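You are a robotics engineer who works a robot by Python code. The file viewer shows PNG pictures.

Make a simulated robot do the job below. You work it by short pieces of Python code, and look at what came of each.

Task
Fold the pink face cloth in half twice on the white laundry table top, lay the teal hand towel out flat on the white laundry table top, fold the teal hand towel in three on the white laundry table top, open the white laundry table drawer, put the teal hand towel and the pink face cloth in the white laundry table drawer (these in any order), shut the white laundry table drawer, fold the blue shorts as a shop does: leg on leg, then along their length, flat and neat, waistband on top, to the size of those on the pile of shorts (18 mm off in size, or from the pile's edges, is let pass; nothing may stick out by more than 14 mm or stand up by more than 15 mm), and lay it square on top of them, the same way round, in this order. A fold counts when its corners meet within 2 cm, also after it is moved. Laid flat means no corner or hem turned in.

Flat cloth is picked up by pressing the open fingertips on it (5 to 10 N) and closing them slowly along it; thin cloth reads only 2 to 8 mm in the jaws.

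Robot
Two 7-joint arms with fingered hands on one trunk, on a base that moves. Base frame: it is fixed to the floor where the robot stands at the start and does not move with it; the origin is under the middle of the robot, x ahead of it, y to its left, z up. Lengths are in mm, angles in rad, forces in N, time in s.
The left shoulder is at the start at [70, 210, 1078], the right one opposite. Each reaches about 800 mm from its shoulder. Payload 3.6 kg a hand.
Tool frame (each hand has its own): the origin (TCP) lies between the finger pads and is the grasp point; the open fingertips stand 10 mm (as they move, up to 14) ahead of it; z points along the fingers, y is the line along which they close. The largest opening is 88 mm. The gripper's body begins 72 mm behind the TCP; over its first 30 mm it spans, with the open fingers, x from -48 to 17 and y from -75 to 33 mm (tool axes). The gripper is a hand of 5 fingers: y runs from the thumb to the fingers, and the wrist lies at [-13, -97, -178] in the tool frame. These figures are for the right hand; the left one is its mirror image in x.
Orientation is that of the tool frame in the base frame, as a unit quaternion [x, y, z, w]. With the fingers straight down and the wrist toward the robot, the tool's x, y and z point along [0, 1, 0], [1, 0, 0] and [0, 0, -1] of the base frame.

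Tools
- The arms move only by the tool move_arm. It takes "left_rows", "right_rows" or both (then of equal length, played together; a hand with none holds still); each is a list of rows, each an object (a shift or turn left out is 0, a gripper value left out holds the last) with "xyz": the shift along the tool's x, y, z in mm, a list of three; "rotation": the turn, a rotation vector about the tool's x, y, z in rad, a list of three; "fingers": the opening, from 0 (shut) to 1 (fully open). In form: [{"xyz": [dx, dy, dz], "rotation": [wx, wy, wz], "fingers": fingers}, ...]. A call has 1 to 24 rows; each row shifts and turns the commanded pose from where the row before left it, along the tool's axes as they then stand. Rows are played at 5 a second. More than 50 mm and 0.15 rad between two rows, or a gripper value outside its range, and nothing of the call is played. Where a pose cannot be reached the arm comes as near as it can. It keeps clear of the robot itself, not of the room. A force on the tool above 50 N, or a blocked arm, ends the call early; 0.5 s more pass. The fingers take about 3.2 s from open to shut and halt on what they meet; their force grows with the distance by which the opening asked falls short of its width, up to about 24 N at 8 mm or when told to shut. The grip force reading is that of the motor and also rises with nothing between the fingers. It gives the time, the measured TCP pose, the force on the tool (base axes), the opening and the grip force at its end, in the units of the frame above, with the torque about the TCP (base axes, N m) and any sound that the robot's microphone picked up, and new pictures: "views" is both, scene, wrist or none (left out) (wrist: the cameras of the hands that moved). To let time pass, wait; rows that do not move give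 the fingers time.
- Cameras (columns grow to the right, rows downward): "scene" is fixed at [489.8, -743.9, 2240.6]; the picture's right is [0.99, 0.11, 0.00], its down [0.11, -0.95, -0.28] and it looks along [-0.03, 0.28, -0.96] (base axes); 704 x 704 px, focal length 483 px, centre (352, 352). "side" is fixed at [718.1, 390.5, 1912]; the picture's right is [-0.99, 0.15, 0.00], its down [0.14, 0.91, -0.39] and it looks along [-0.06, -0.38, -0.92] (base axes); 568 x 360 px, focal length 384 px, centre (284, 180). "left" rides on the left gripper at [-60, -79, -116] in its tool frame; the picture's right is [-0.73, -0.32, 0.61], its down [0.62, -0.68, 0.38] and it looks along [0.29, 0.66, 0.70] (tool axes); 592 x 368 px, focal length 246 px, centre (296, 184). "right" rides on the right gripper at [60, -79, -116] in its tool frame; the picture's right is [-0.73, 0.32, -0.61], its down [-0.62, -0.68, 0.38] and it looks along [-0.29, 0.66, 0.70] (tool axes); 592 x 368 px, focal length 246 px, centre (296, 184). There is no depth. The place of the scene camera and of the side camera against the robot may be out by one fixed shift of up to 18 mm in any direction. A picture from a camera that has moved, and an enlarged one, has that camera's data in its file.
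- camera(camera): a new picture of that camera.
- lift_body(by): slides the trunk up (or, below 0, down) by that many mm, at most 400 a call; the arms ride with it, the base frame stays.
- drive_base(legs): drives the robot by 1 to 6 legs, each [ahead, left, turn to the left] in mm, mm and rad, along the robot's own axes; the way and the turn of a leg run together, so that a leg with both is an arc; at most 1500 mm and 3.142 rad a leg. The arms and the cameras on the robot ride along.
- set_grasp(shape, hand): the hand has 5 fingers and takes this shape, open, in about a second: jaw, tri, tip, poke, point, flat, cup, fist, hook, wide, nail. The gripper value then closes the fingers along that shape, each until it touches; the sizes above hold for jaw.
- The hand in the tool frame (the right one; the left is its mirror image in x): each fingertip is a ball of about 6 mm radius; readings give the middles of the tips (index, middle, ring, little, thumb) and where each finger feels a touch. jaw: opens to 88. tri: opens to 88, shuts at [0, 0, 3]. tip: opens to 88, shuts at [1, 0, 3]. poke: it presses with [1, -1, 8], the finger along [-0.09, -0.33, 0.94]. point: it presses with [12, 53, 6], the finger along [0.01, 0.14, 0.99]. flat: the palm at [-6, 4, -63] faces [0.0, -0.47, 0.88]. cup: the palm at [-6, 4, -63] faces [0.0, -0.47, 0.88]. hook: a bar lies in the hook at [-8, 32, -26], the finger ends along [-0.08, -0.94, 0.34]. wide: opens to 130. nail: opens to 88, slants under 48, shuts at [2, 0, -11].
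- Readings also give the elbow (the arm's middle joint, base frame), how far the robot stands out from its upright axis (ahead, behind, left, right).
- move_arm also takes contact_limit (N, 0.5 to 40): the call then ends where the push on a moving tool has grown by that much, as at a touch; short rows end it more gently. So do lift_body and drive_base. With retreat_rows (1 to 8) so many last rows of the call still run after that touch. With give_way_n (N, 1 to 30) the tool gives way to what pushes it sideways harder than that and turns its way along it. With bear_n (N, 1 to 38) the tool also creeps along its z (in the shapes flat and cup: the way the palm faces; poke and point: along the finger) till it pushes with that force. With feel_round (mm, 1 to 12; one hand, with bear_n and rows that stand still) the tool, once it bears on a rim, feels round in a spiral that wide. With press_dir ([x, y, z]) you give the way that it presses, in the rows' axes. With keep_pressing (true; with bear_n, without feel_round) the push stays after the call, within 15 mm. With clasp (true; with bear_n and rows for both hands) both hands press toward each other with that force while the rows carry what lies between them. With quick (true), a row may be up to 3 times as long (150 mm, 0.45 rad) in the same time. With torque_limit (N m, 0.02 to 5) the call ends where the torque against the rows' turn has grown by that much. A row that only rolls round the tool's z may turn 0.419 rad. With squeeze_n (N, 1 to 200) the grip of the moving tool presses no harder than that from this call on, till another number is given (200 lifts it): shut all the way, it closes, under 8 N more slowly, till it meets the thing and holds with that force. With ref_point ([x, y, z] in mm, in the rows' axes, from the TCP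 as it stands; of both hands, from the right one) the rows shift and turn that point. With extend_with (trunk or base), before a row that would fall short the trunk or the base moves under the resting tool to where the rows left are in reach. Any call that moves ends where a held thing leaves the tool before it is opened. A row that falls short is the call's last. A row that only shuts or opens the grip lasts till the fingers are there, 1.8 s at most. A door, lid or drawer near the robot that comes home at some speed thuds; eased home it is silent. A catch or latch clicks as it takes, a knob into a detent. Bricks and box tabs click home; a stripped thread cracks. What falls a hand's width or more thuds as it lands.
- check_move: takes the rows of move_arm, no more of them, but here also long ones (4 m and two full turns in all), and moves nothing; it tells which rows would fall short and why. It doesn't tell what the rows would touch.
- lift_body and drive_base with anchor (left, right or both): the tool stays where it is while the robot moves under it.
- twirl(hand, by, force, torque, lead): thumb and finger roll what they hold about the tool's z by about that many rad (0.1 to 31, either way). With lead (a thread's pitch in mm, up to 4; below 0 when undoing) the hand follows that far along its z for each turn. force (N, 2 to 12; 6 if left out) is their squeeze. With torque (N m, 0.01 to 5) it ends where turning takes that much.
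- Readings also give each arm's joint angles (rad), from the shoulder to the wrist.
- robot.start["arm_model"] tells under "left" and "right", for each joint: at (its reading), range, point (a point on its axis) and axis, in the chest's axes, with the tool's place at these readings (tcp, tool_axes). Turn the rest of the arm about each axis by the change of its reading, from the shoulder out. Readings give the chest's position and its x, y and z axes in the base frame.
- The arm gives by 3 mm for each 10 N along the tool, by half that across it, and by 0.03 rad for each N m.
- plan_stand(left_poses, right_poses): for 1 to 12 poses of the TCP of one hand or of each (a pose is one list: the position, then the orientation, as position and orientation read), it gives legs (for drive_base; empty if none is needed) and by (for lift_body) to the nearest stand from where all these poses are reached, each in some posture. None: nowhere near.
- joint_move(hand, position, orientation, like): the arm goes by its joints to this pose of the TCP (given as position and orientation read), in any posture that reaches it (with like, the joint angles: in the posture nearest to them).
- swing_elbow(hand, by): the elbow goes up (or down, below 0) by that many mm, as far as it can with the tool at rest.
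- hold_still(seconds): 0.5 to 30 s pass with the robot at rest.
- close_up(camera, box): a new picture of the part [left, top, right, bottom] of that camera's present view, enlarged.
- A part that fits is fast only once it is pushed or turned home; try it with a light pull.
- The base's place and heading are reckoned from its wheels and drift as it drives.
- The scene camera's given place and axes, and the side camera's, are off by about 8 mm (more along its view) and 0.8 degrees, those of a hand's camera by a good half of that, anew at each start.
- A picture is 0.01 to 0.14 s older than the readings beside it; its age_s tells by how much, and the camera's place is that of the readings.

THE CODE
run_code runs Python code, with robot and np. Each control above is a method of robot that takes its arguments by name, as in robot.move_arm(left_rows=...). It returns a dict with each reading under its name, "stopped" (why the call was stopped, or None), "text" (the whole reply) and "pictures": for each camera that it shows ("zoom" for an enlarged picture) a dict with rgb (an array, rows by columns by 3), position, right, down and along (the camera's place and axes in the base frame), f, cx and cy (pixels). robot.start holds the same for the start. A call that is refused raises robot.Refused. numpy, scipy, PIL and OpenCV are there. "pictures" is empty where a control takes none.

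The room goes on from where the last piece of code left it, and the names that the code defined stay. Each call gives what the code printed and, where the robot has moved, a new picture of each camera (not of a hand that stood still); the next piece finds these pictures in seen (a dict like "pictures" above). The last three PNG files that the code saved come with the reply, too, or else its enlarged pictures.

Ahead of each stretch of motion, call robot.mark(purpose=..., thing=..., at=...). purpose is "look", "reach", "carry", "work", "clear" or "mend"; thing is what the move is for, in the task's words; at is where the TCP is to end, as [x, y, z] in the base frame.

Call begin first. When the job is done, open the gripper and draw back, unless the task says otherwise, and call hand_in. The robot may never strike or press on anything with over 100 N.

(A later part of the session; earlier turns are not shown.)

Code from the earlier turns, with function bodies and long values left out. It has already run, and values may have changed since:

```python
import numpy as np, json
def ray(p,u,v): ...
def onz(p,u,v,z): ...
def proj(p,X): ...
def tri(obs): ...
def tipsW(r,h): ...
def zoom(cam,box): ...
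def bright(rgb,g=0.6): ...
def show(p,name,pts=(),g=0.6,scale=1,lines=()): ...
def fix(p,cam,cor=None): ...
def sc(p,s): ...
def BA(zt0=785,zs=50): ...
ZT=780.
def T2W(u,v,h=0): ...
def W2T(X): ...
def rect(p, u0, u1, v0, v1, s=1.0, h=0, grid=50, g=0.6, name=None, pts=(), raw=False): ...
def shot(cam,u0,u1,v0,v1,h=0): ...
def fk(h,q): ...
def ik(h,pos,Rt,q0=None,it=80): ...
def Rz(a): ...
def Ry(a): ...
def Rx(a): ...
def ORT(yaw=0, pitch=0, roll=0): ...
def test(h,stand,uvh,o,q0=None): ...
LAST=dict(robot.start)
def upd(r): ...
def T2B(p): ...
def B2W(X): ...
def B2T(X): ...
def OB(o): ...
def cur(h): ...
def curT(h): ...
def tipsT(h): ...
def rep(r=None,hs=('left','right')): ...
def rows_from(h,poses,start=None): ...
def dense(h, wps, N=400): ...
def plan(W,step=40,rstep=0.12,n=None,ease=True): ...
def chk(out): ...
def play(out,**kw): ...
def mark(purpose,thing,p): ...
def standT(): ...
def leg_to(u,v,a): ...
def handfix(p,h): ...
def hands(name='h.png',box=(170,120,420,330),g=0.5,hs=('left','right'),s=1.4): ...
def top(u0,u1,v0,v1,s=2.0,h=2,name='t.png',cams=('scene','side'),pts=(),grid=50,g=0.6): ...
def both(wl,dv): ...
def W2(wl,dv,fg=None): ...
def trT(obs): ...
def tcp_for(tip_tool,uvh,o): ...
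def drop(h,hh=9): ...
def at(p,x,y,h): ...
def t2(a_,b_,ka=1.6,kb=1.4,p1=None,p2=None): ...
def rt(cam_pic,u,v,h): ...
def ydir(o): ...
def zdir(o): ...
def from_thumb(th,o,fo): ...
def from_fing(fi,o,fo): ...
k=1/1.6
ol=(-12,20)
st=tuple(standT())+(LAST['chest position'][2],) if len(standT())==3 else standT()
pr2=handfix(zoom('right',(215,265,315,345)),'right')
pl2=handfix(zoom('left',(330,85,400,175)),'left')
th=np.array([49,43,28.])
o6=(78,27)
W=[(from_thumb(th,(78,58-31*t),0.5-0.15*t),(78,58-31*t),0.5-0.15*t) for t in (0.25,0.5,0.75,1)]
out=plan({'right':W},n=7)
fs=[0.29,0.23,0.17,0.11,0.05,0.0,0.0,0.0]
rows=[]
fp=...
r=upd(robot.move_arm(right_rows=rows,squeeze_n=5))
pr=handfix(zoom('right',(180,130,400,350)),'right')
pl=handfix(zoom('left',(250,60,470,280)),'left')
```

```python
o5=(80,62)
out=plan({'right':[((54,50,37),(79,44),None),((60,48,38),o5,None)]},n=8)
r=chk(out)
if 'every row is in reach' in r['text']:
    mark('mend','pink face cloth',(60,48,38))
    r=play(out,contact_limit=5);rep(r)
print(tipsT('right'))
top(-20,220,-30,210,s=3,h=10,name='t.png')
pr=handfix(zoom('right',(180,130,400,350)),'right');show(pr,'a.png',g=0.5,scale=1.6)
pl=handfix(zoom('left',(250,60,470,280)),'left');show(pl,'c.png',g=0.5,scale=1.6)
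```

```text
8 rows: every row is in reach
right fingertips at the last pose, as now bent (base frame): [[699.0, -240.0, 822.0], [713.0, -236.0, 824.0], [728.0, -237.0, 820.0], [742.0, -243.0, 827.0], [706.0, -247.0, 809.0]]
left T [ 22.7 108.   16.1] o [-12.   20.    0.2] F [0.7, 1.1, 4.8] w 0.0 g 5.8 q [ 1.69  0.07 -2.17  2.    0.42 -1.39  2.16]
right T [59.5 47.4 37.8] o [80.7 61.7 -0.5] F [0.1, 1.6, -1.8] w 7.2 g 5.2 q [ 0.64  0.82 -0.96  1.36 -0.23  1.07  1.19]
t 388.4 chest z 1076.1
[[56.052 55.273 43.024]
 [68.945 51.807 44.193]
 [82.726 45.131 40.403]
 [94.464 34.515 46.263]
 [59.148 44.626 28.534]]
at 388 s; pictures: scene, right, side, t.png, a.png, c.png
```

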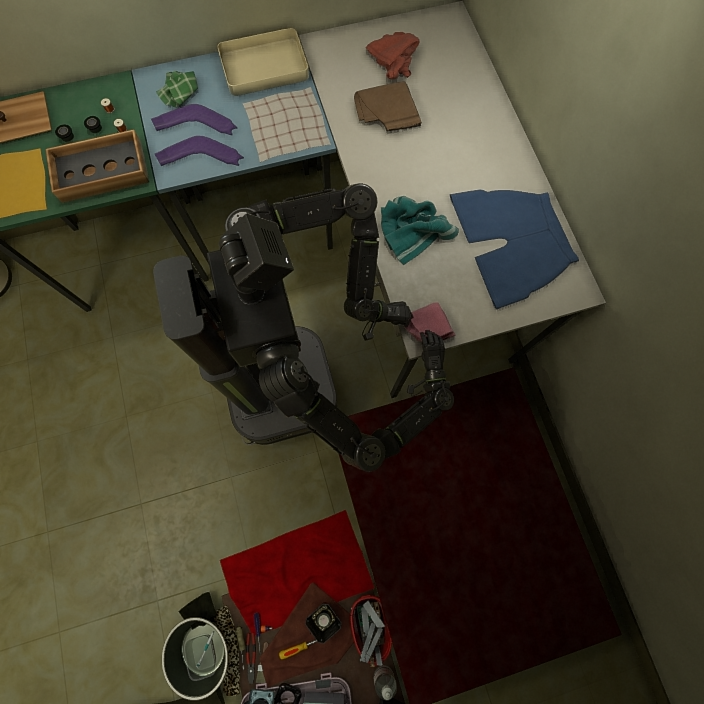

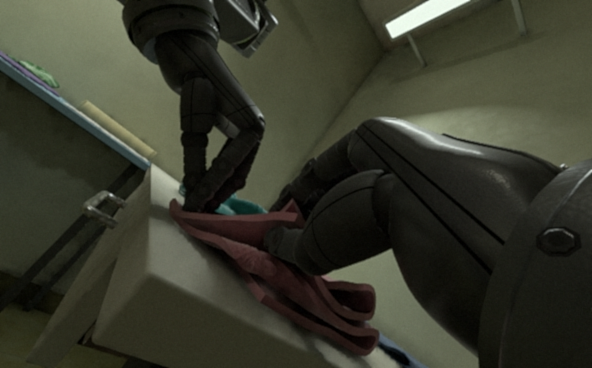

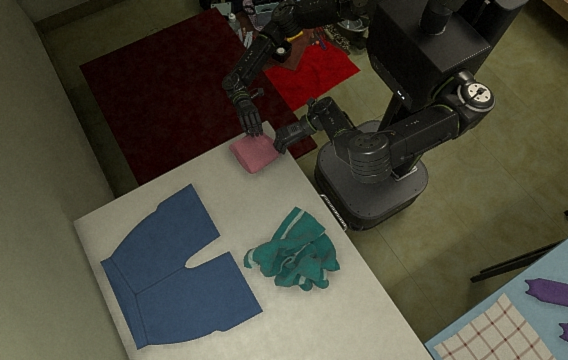

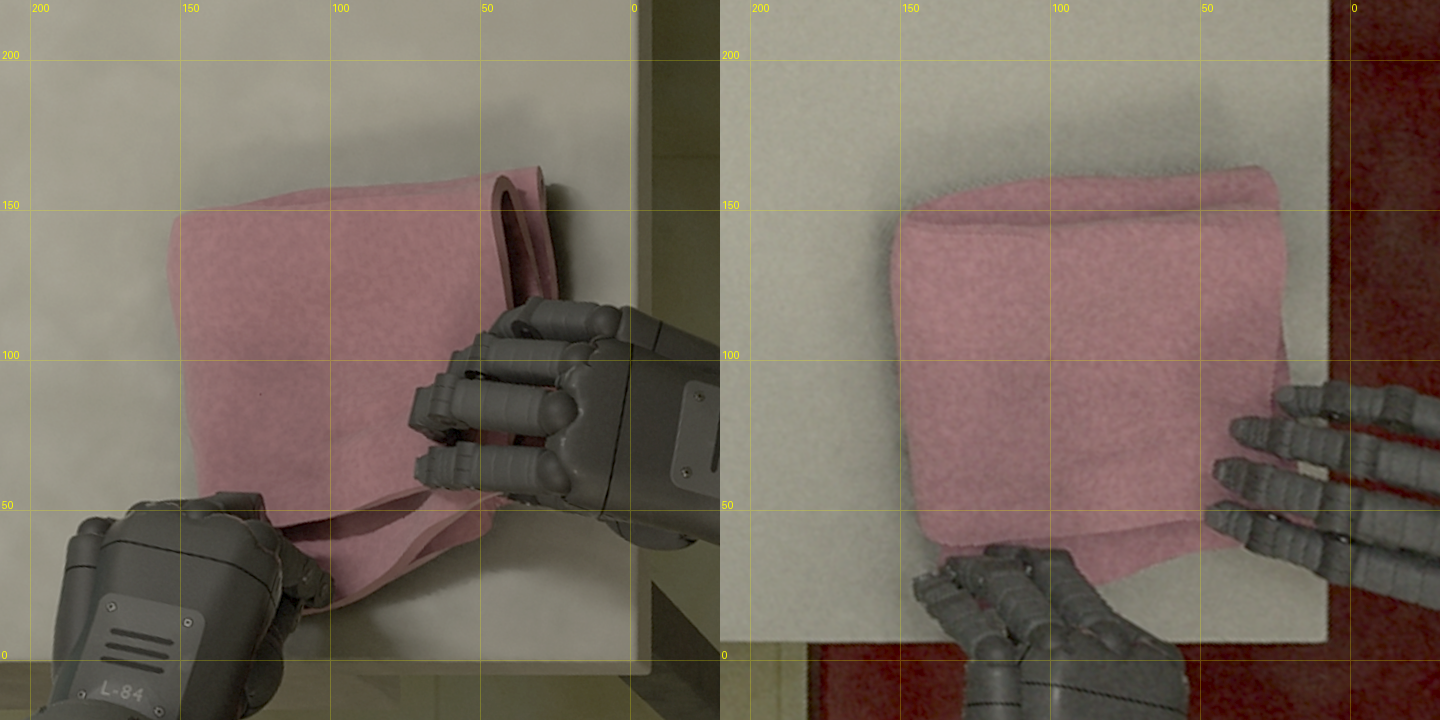

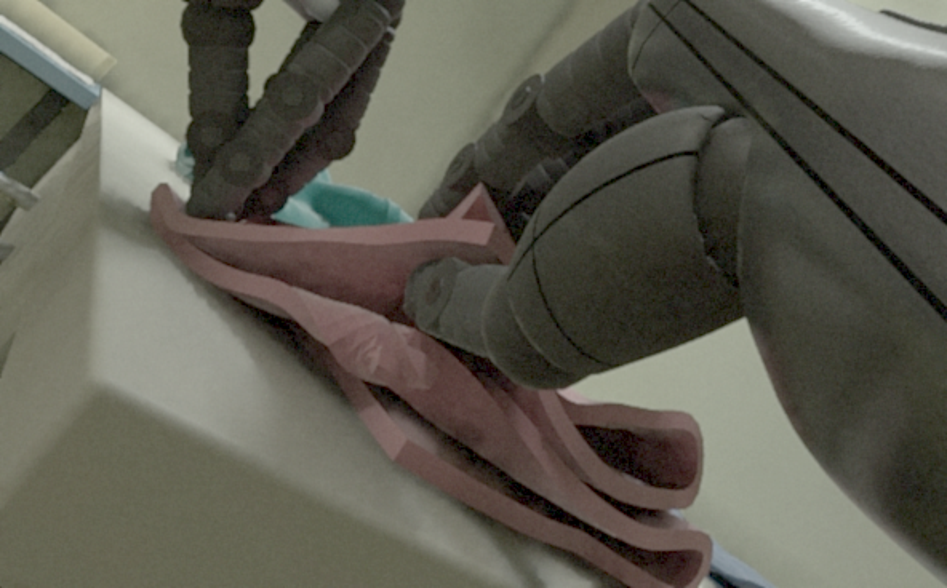

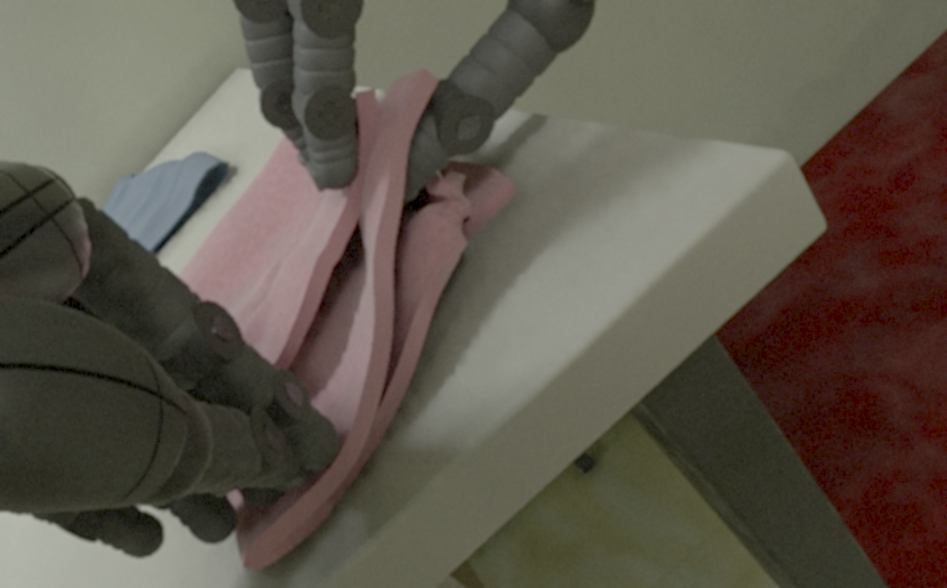

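```python
print('TL',trT([(pr,490*k,233*k),(pl,428*k,74*k)]))
print('BL',trT([(pr,481*k,187*k),(pl,368*k,93*k)]))
print('BR',trT([(pr,402*k,452*k),(pl,513*k,187*k)]))
ps=shot('scene',100,180,10,90,15);show(ps,'b.png',scale=1.2)
pr3=handfix(zoom('right',(300,250,420,350)),'right');show(pr3,'a.png',g=0.45,scale=1.6)
pd=shot('side',100,180,10,90,15);show(pd,'c.png',scale=1.6)
```

```text
TL (array([50.2, 29.1, 43.5]), [0.3, 0.3])
BL (array([49.2, 41.3, 51.1]), [0.9, 0.9])
BR (array([60.1, 26.8,  2.7]), [0.1, 0.1])
at 388 s; pictures: b.png, a.png, c.png
```

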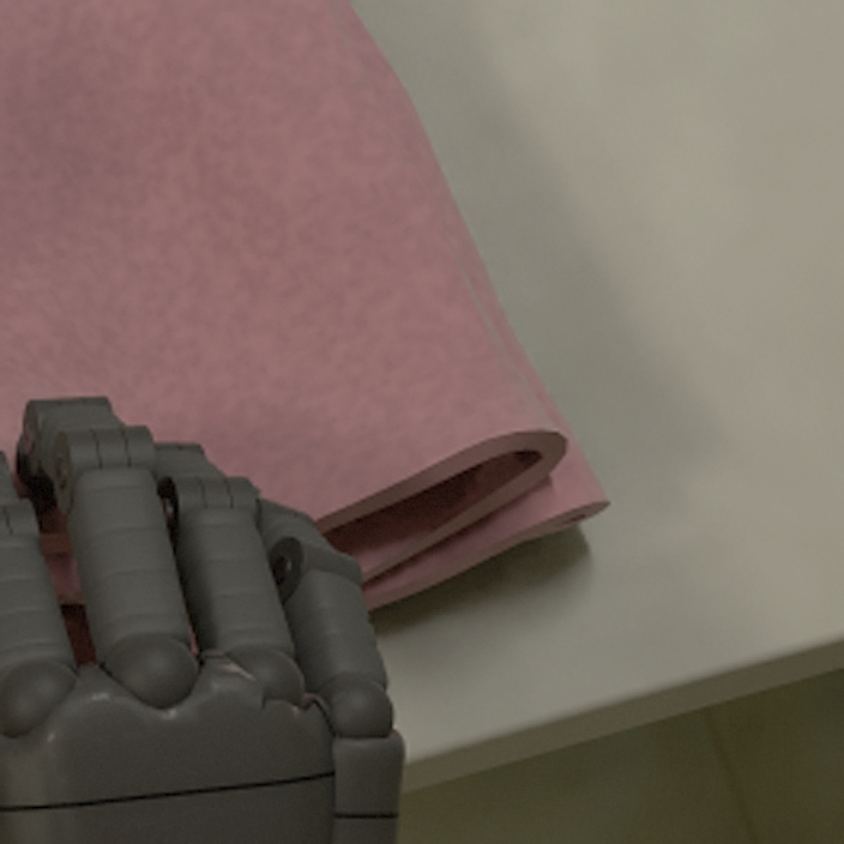

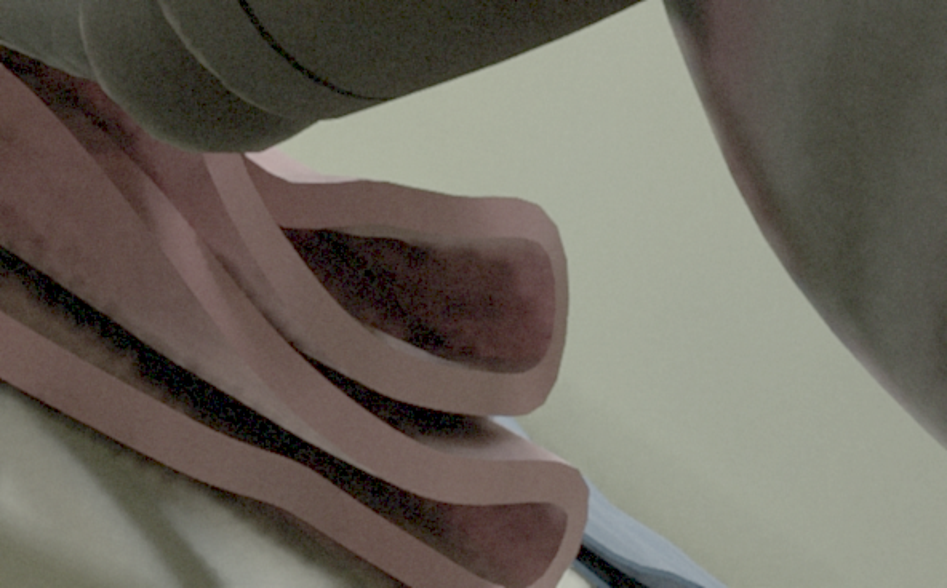

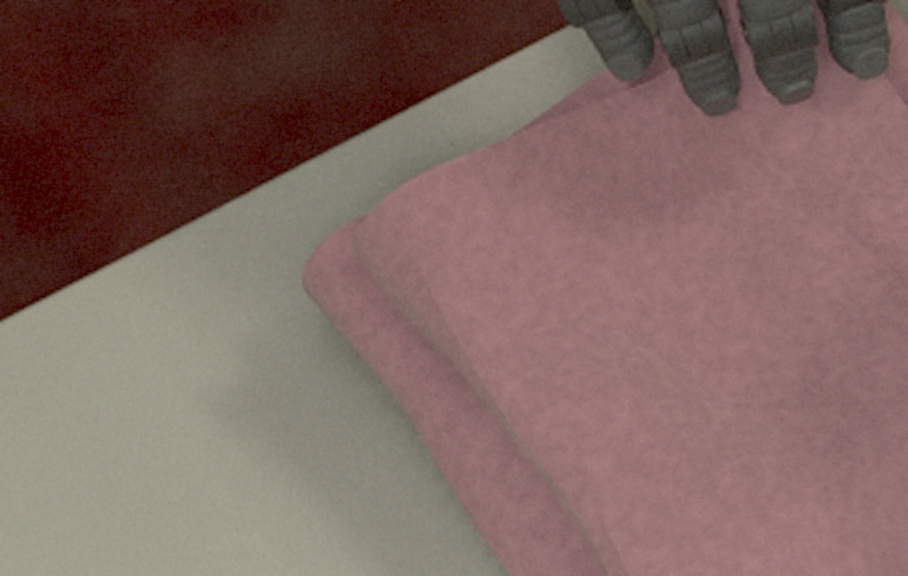

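```python
th=tipsT('right')[4].copy()
rows=[];fp=0.07
for ff in [0.12,0.18,0.24,0.28]:
    rows.append({'xyz':[0,44*(ff-fp),0],'fingers':ff});fp=ff
mark('clear','pink face cloth',from_thumb((60,5,28),o5,0.28))
r=upd(robot.move_arm(right_rows=rows))
o7=(84,62)
out=plan({'right':[(from_thumb((60,25,28),o5,0.28),o5,0.28),(from_thumb((66,4,29),o5,0.3),o5,0.3),(from_thumb((100,0,30),o7,0.35),o7,0.35),(from_thumb((138,8,30),o7,0.4),o7,0.4)]},step=18)
r=chk(out)
if 'every row is in reach' in r['text']:
    mark('mend','pink face cloth',from_thumb((138,8,30),o7,0.4))
    r=play(out);rep(r)
print(tipsT('right'))
top(-20,220,-30,210,s=3,h=10,name='t.png')
pr=handfix(zoom('right',(130,110,400,350)),'right');show(pr,'a.png',g=0.5,scale=1.6)
pl=handfix(zoom('left',(250,60,470,280)),'left');show(pl,'c.png',g=0.5,scale=1.6)
```

```text
9 rows: right hand would fall short: row 8, 9 (row 8: joint 6 at its end (1 is at the shoulder); short by 6.0 mm and 0.0 rad; the last pose is in reach with the trunk moved by -100.0 mm; with extend_with the robot looks for a place from which the rows are in reach)
right fingertips at the last pose, as now bent (base frame): [[782.0, -233.0, 847.0], [796.0, -229.0, 847.0], [810.0, -227.0, 850.0], [825.0, -231.0, 855.0], [792.0, -248.0, 815.0]]
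[[58.3   64.445 60.506]
 [71.184 61.494 60.907]
 [84.9   56.919 63.456]
 [96.118 46.748 67.834]
 [59.838 46.087 28.202]]
at 390 s; pictures: scene, right, side, t.png, a.png, c.png
```

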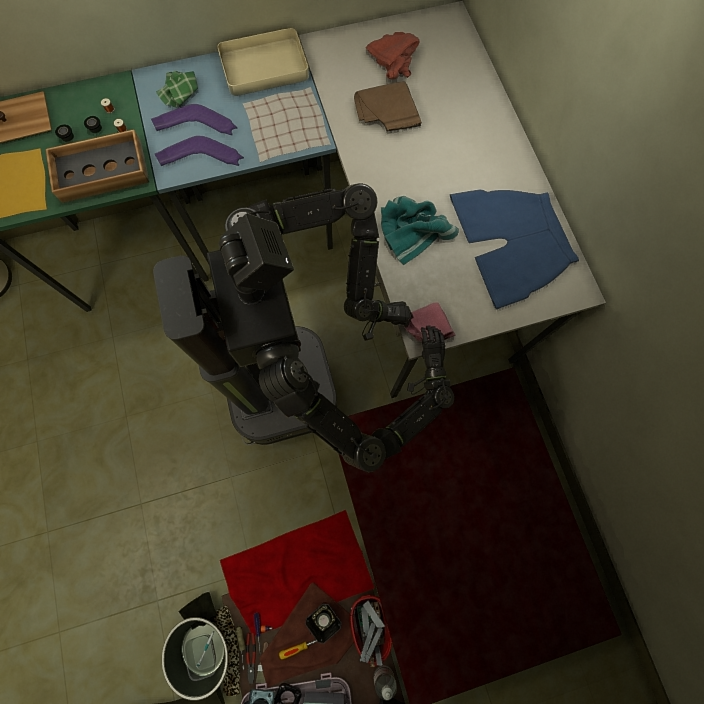

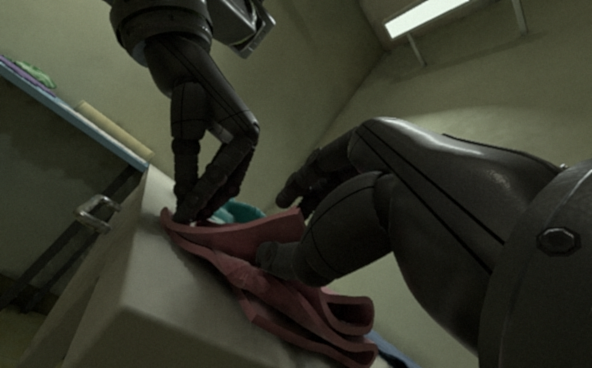

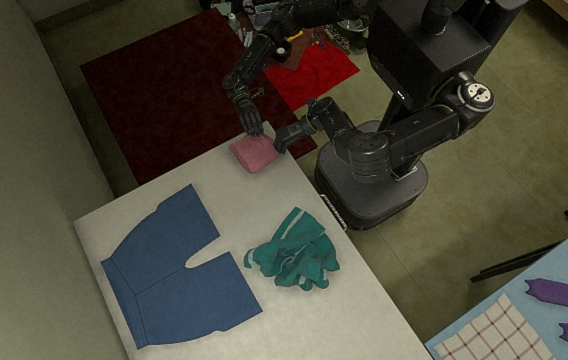

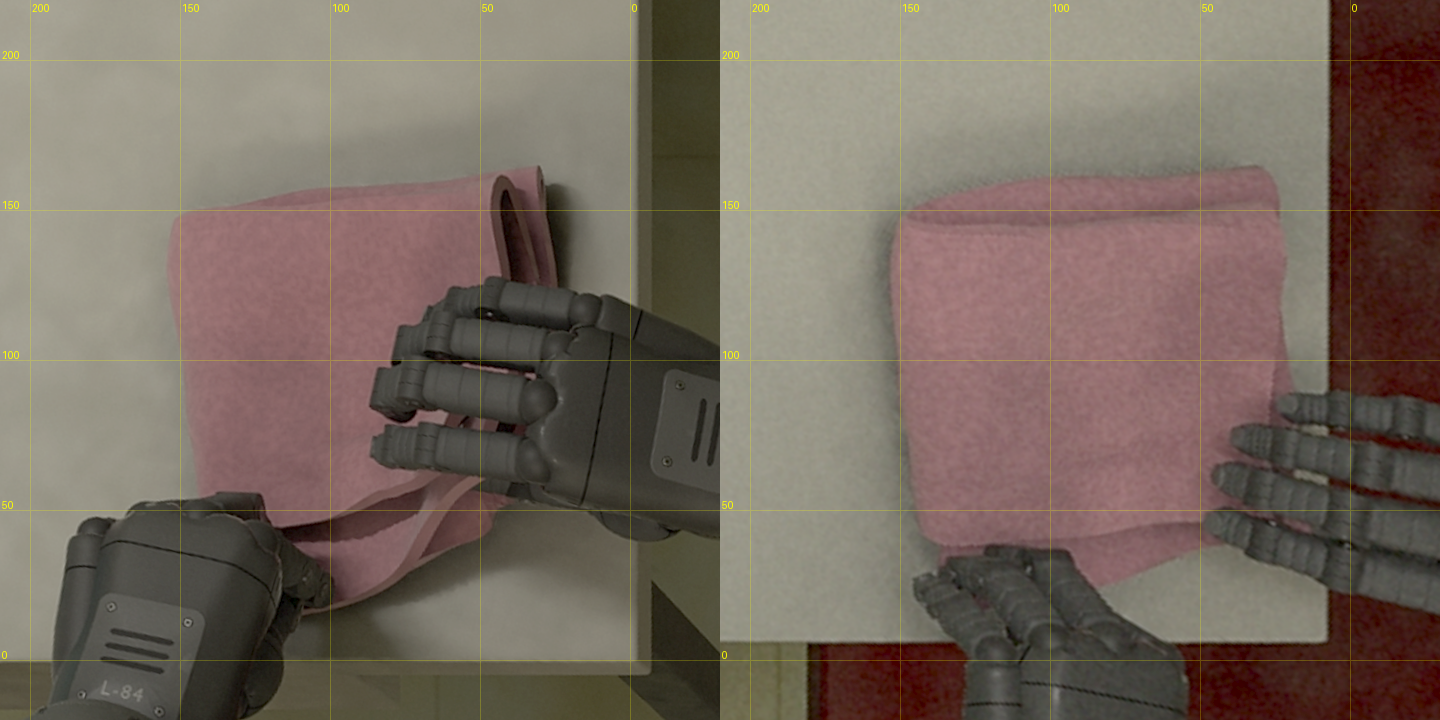

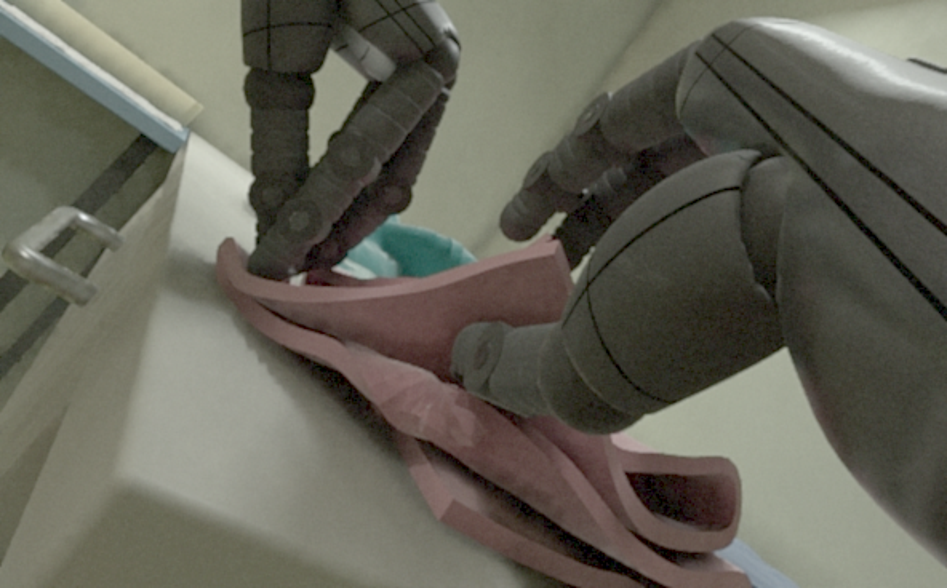

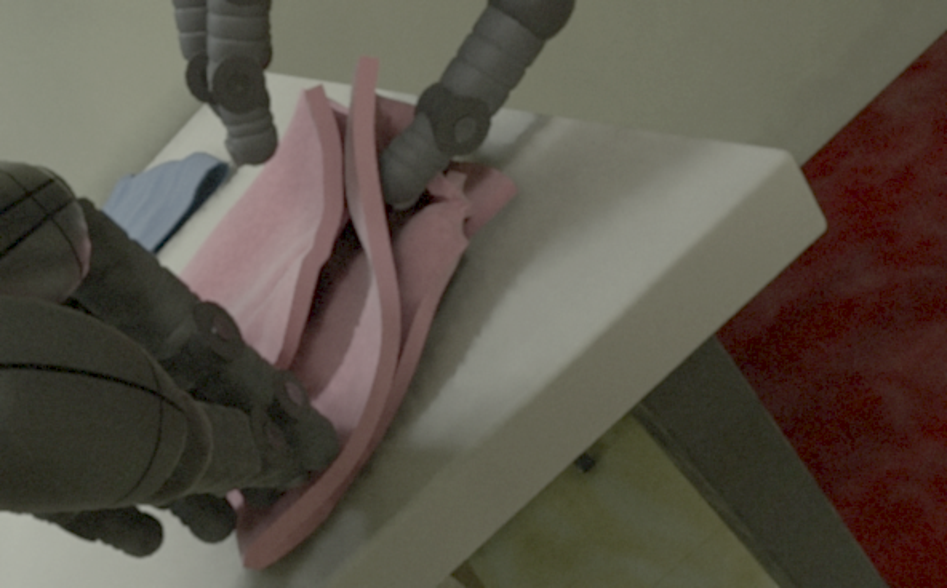

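```python
q0=np.array(LAST['right_joint angles'])
for o in [(70,55),(65,55),(70,50),(60,55)]:
    for p in [(140,20,50),(165,60,55)]: print(test('right',st,p,o,q0))
o7=(68,55)
out=plan({'right':[(from_thumb((60,25,28),o5,0.28),o5,0.28),(from_thumb((64,4,29),(79,61),0.3),(79,61),0.3),(from_thumb((98,0,30),(74,58),0.35),(74,58),0.35),(from_thumb((132,8,30),o7,0.4),o7,0.4)]},step=18)
r=chk(out)
if 'every row is in reach' in r['text']:
    mark('mend','pink face cloth',from_thumb((132,8,30),o7,0.4))
    r=play(out);rep(r)
print(tipsT('right'))
top(-20,220,-30,210,s=3,h=10,name='t.png')
pr=handfix(zoom('right',(130,110,400,350)),'right');show(pr,'a.png',g=0.5,scale=1.6)
pl=handfix(zoom('left',(250,60,470,280)),'left');show(pl,'c.png',g=0.5,scale=1.6)
```

```text
r (140, 20, 50) (70, 55) err 0 0.00 margin 0.44 q [ 0.85  0.77 -1.08  1.13 -0.22  0.97  1.25] elbow [-193. -225.  155.]
r (165, 60, 55) (70, 55) err 0 0.00 margin 0.48 q [ 0.91  0.65 -1.1   1.05 -0.26  0.94  1.27] elbow [-168. -196.  153.]
r (140, 20, 50) (65, 55) err 0 0.00 margin 0.57 q [ 0.78  0.8  -1.01  1.24 -0.23  0.84  1.24] elbow [-208. -234.  148.]
r (165, 60, 55) (65, 55) err 0 0.00 margin 0.62 q [ 0.85  0.69 -1.04  1.17 -0.27  0.79  1.27] elbow [-182. -206.  145.]
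r (140, 20, 50) (70, 50) err 0 0.00 margin 0.50 q [ 0.9   0.8  -1.12  1.18 -0.29  0.92  1.33] elbow [-192. -232.  166.]
r (165, 60, 55) (70, 50) err 0 0.00 margin 0.54 q [ 0.95  0.68 -1.14  1.1  -0.33  0.88  1.36] elbow [-166. -203.  164.]
r (140, 20, 50) (60, 55) err 0 0.00 margin 0.71 q [ 0.72  0.83 -0.96  1.34 -0.22  0.71  1.22] elbow [-222. -241.  143.]
r (165, 60, 55) (60, 55) err 0 0.00 margin 0.76 q [ 0.79  0.72 -1.    1.28 -0.26  0.65  1.26] elbow [-195. -214.  139.]
9 rows: every row is in reach
right fingertips at the last pose, as now bent (base frame): [[782.0, -229.0, 845.0], [796.0, -228.0, 845.0], [810.0, -230.0, 847.0], [823.0, -238.0, 854.0], [787.0, -249.0, 815.0]]
left T [ 22.7 108.   16. ] o [-12.   20.    0.2] F [0.9, 0.9, 4.3] w 0.0 g 6.2 q [ 1.69  0.07 -2.17  2.    0.42 -1.39  2.16]
right T [136.2  19.4  51. ] o [68.  55.2  0.2] F [0.4, 0.7, -1.7] w 34.8 g 0.1 q [ 0.78  0.8  -0.97  1.25 -0.29  0.9   1.3 ]
t 391.9 chest z 1076.1
[[137.228  35.824  68.624]
 [150.867  30.873  69.607]
 [162.529  23.129  70.713]
 [172.713  11.651  77.778]
 [131.648   8.632  30.73 ]]
at 393 s; pictures: scene, right, side, t.png, a.png, c.png
```

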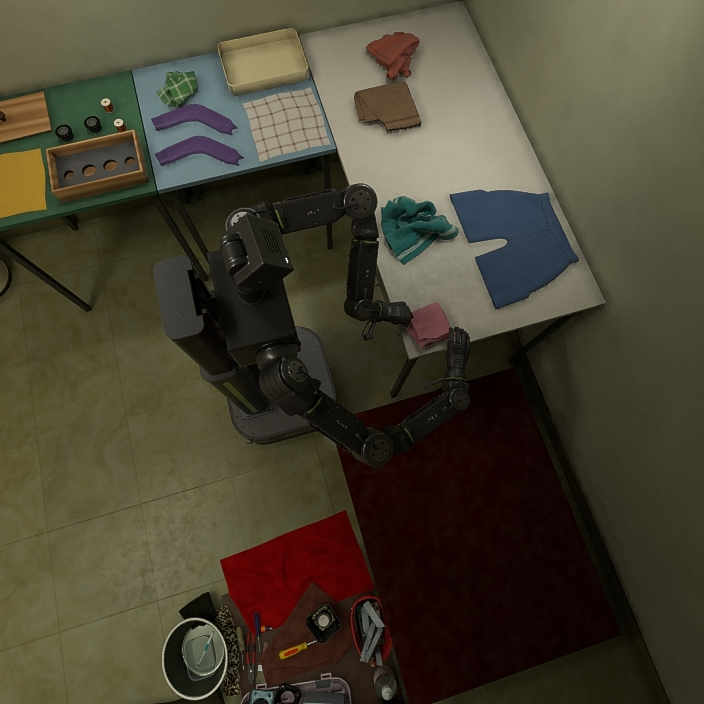

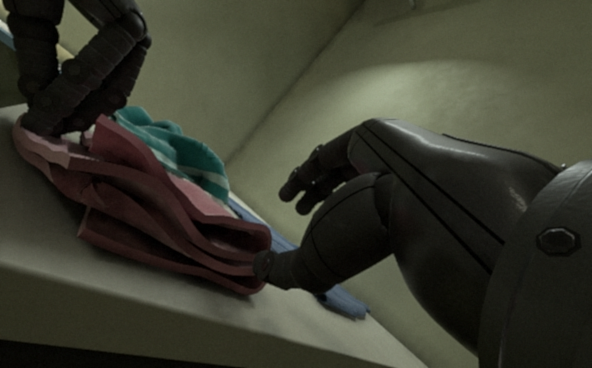

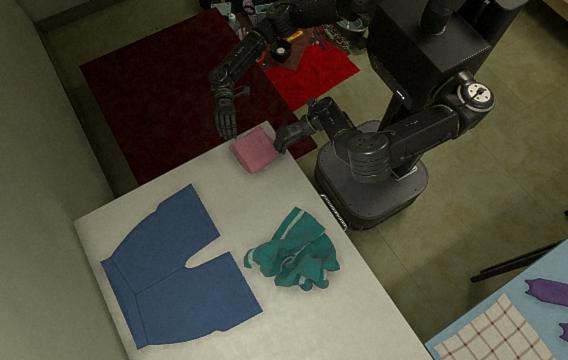

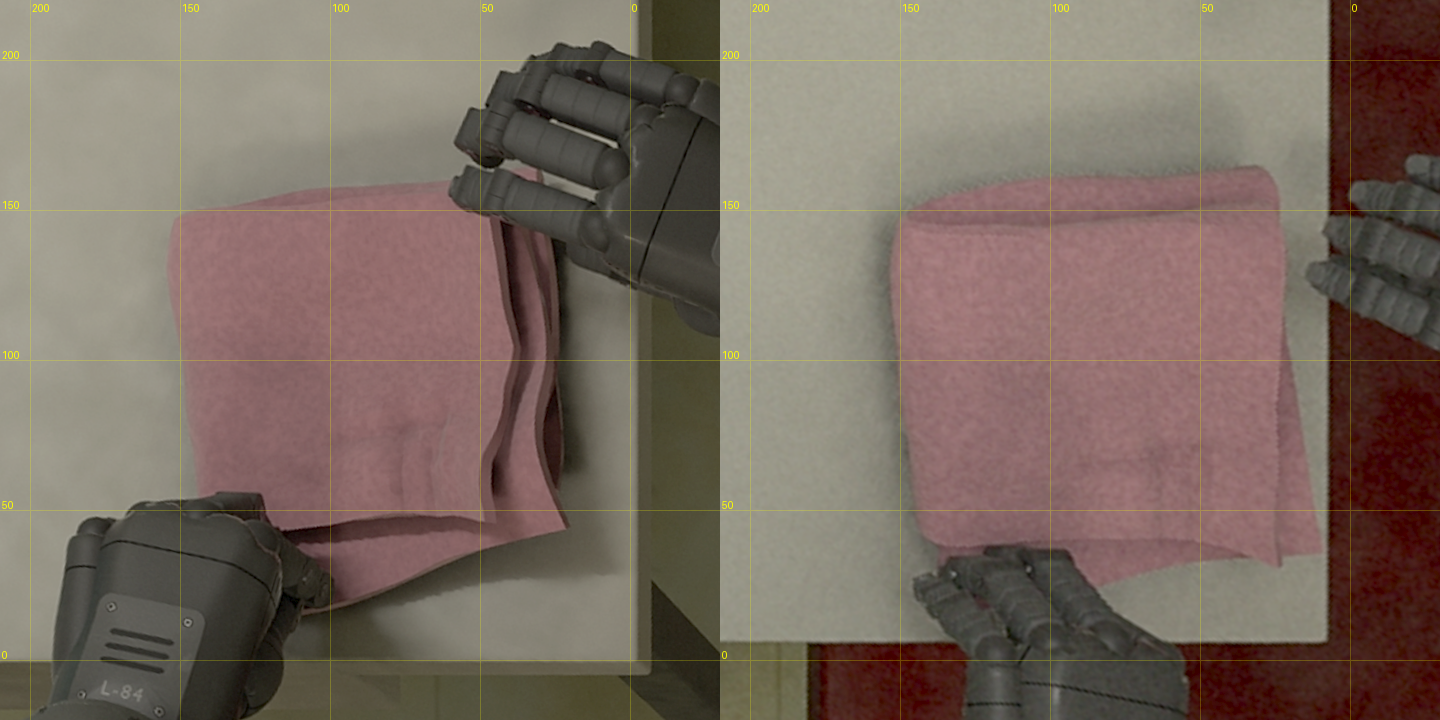

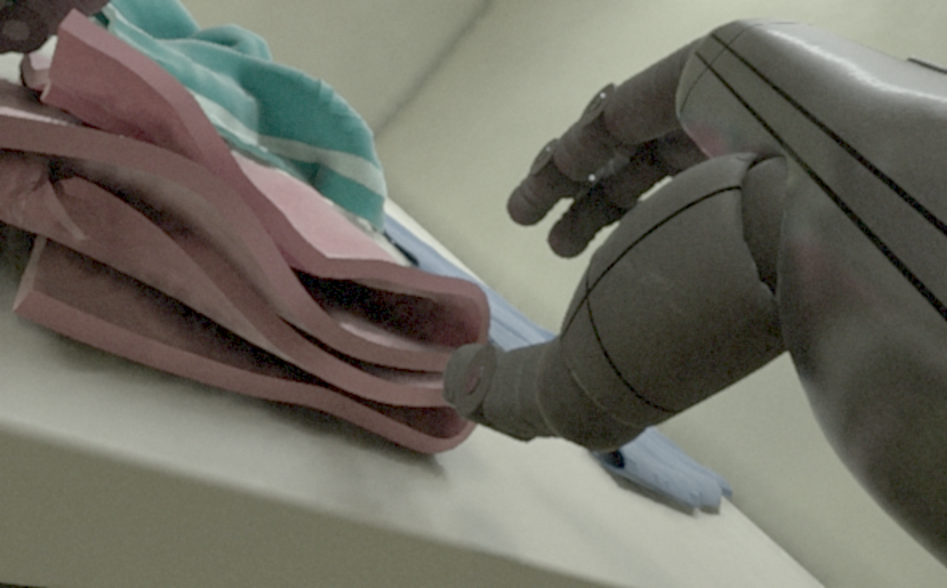

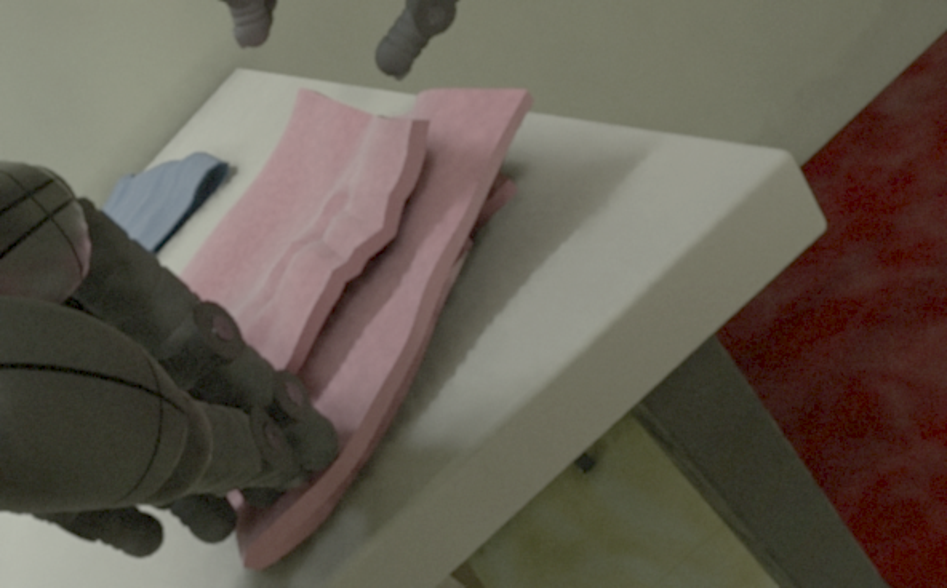

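```python
print('loop end',trT([(pr3,552*k,290*k),(pr,477*k,318*k),(ps,538/1.2,456/1.2)]))
for x,y in [(475,318),(430,292),(430,345),(380,282),(380,335),(430,318)]:
    print((x,y),[at(pr,x*k,y*k,h) for h in ()],end=' ')
    # intersect with the plane v=33
    c_=W2T(pr['position']);d_=W2T(onz(pr,x*k,y*k,ZT-50)) if False else None
    X1=np.array(pr['position']);dd=np.array(pr['along'])+np.array(pr['right'])*(x*k-pr['cx'])/pr['f']+np.array(pr['down'])*(y*k-pr['cy'])/pr['f']
    A_=W2T(X1);B_=W2T(X1+dd*100);t_=(33-A_[1])/(B_[1]-A_[1]);print((A_+t_*(B_-A_)).round(1))
def onv(p,x,y,val,ax=1):
    X1=np.array(p['position']);dd=np.array(p['along'])+np.array(p['right'])*(x-p['cx'])/p['f']+np.array(p['down'])*(y-p['cy'])/p['f']
    A_=W2T(X1);B_=W2T(X1+dd*100);t_=(val-A_[ax])/(B_[ax]-A_[ax]);return (A_+t_*(B_-A_)).round(1)
```

```text
loop end (array([146.5,  35.7,  36.6]), [0.7, 1.0, 1.4])
(475, 318) [] [142.3  33.   37.3]
(430, 292) [] [125.6  33.   36.8]
(430, 345) [] [135.9  33.   25.8]
(380, 282) [] [112.7  33.   32.7]
(380, 335) [] [121.9  33.   22.2]
(430, 318) [] [130.6  33.   31.5]
at 393 s; pictures: none, as the robot has not moved
```

```python
W=[(from_thumb(p,o7,0.4),o7,0.4) for p in [(134,26,31),(137,42,31),(146,46,35),(155,49,37)]]
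out=plan({'right':W},n=10)
r=chk(out)
if 'every row is in reach' in r['text']:
    mark('mend','pink face cloth',W[-1][0])
    r=play(out);rep(r)
print(tipsT('right'))
top(-20,220,-30,210,s=3,h=10,name='t.png')
pr=handfix(zoom('right',(30,90,330,330)),'right');show(pr,'a.png',g=0.5,scale=1.6)
pl=handfix(zoom('left',(250,60,470,280)),'left');show(pl,'c.png',g=0.5,scale=1.6)
```

```text
10 rows: every row is in reach
right fingertips at the last pose, as now bent (base frame): [[788.0, -179.0, 857.0], [803.0, -179.0, 857.0], [816.0, -181.0, 858.0], [829.0, -188.0, 866.0], [793.0, -207.0, 818.0]]
left T [ 22.8 108.1  16. ] o [-12.   20.    0.1] F [0.8, 0.8, 4.7] w 0.0 g 5.8 q [ 1.69  0.07 -2.17  2.    0.42 -1.39  2.16]
right T [159.9  59.8  58.4] o [68.2 55.  -0.4] F [0.0, 0.5, -2.1] w 34.8 g 0.0 q [ 0.84  0.7  -1.01  1.2  -0.33  0.83  1.33]
t 398.1 chest z 1076.1
[[160.944  76.384  75.949]
 [174.551  71.363  77.02 ]
 [186.165  63.561  78.218]
 [196.253  52.062  85.386]
 [155.391  49.039  38.161]]
at 398 s; pictures: scene, right, side, t.png, a.png, c.png
```

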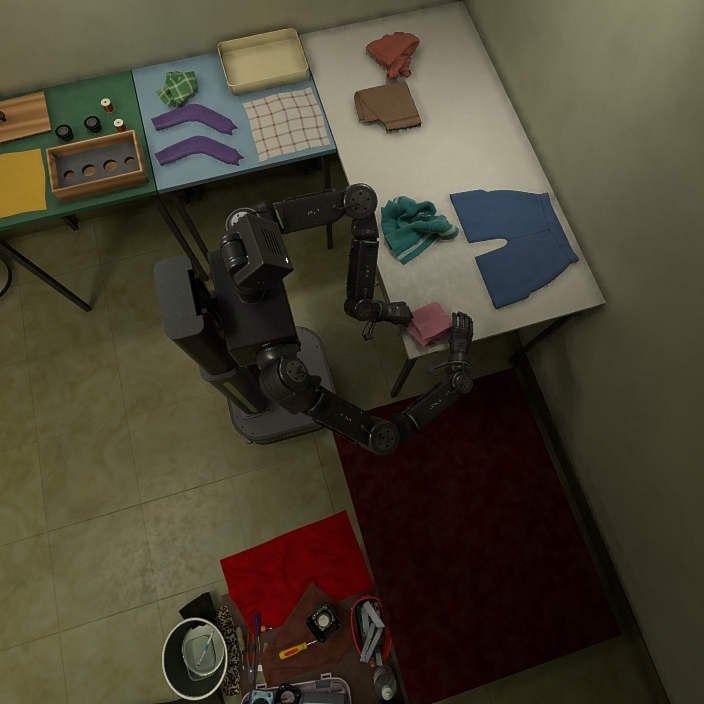

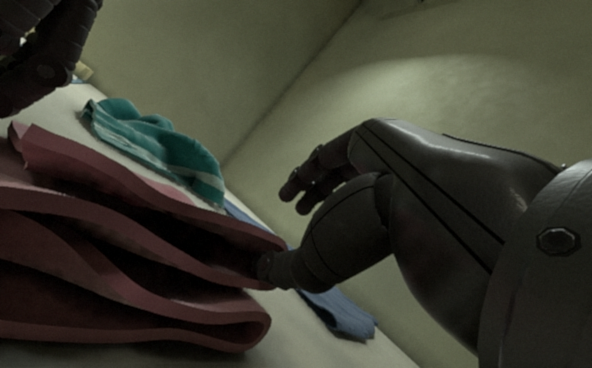

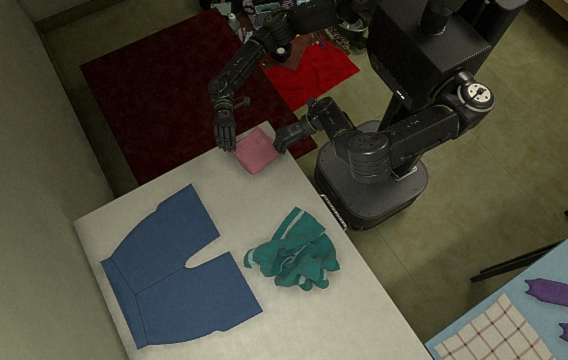

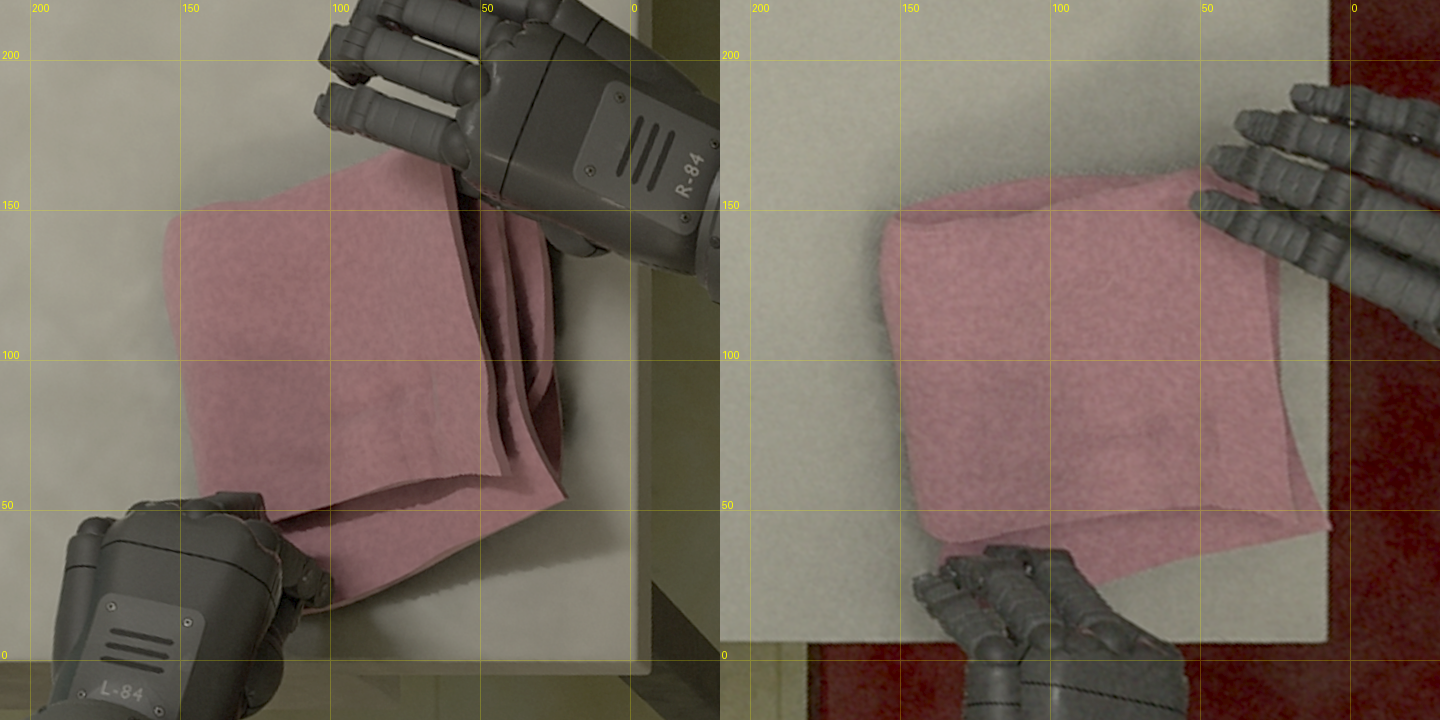

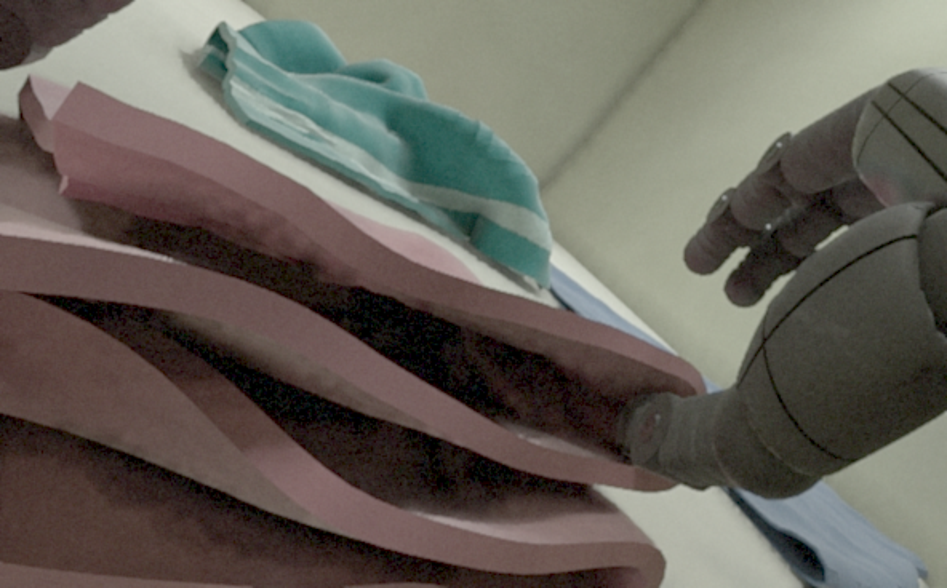

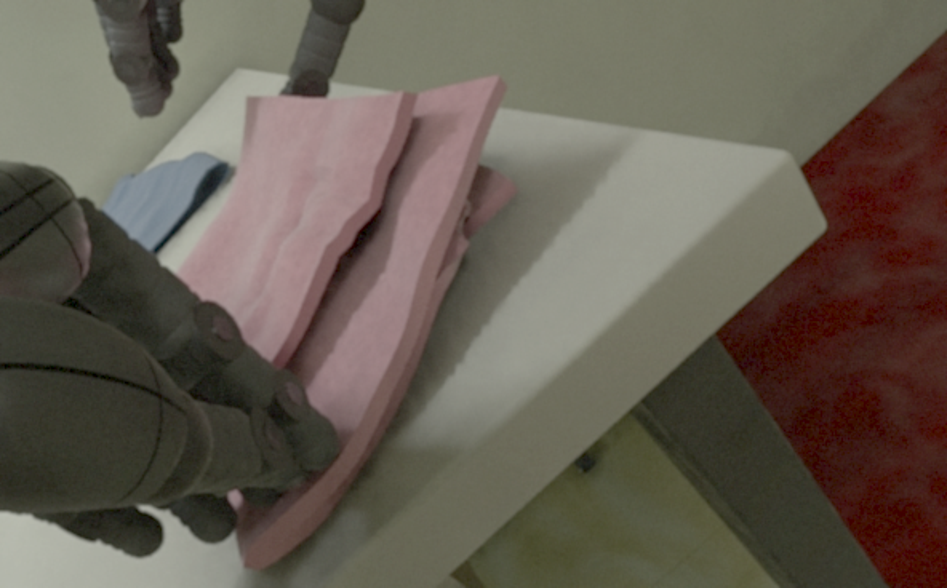

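```python
W=[(from_thumb(p,o7,0.4),o7,0.4) for p in [(158,49,35),(156,47,31),(151,40,31),(147,24,33),(140,0,42)]]
out=plan({'right':W},n=10)
r=chk(out)
if 'every row is in reach' in r['text']:
    mark('clear','pink face cloth',W[-1][0])
    r=play(out)
    out=plan({'left':[((22,108,36),ol,None),((15,112,60),ol,None)]},n=4)
    mark('clear','pink face cloth',(15,112,60))
    r=play(out);rep(r)
top(-20,220,-30,210,s=3,h=10,name='t.png')
pr=handfix(zoom('right',(30,90,330,330)),'right');show(pr,'a.png',g=0.5,scale=1.6)
pl=handfix(zoom('left',(250,100,470,300)),'left');show(pl,'c.png',g=0.5,scale=1.6)
```

```text
10 rows: every row is in reach
right fingertips at the last pose, as now bent (base frame): [[792.0, -230.0, 861.0], [807.0, -230.0, 861.0], [820.0, -232.0, 863.0], [833.0, -239.0, 871.0], [798.0, -258.0, 823.0]]
left T [ 15.5 111.8  58.6] o [-11.8  19.9  -0.3] F [0.3, 1.0, 1.0] w 0.0 g 3.0 q [ 1.78  0.12 -2.1   2.1   0.51 -1.42  2.13]
right T [144.6  11.1  63.3] o [68.2 55.  -0.4] F [0.2, 1.1, -1.9] w 34.8 g 0.1 q [ 0.81  0.81 -0.98  1.23 -0.29  0.91  1.32]
t 401.9 chest z 1076.0
at 403 s; pictures: scene, right, left, side, t.png, a.png, c.png
```

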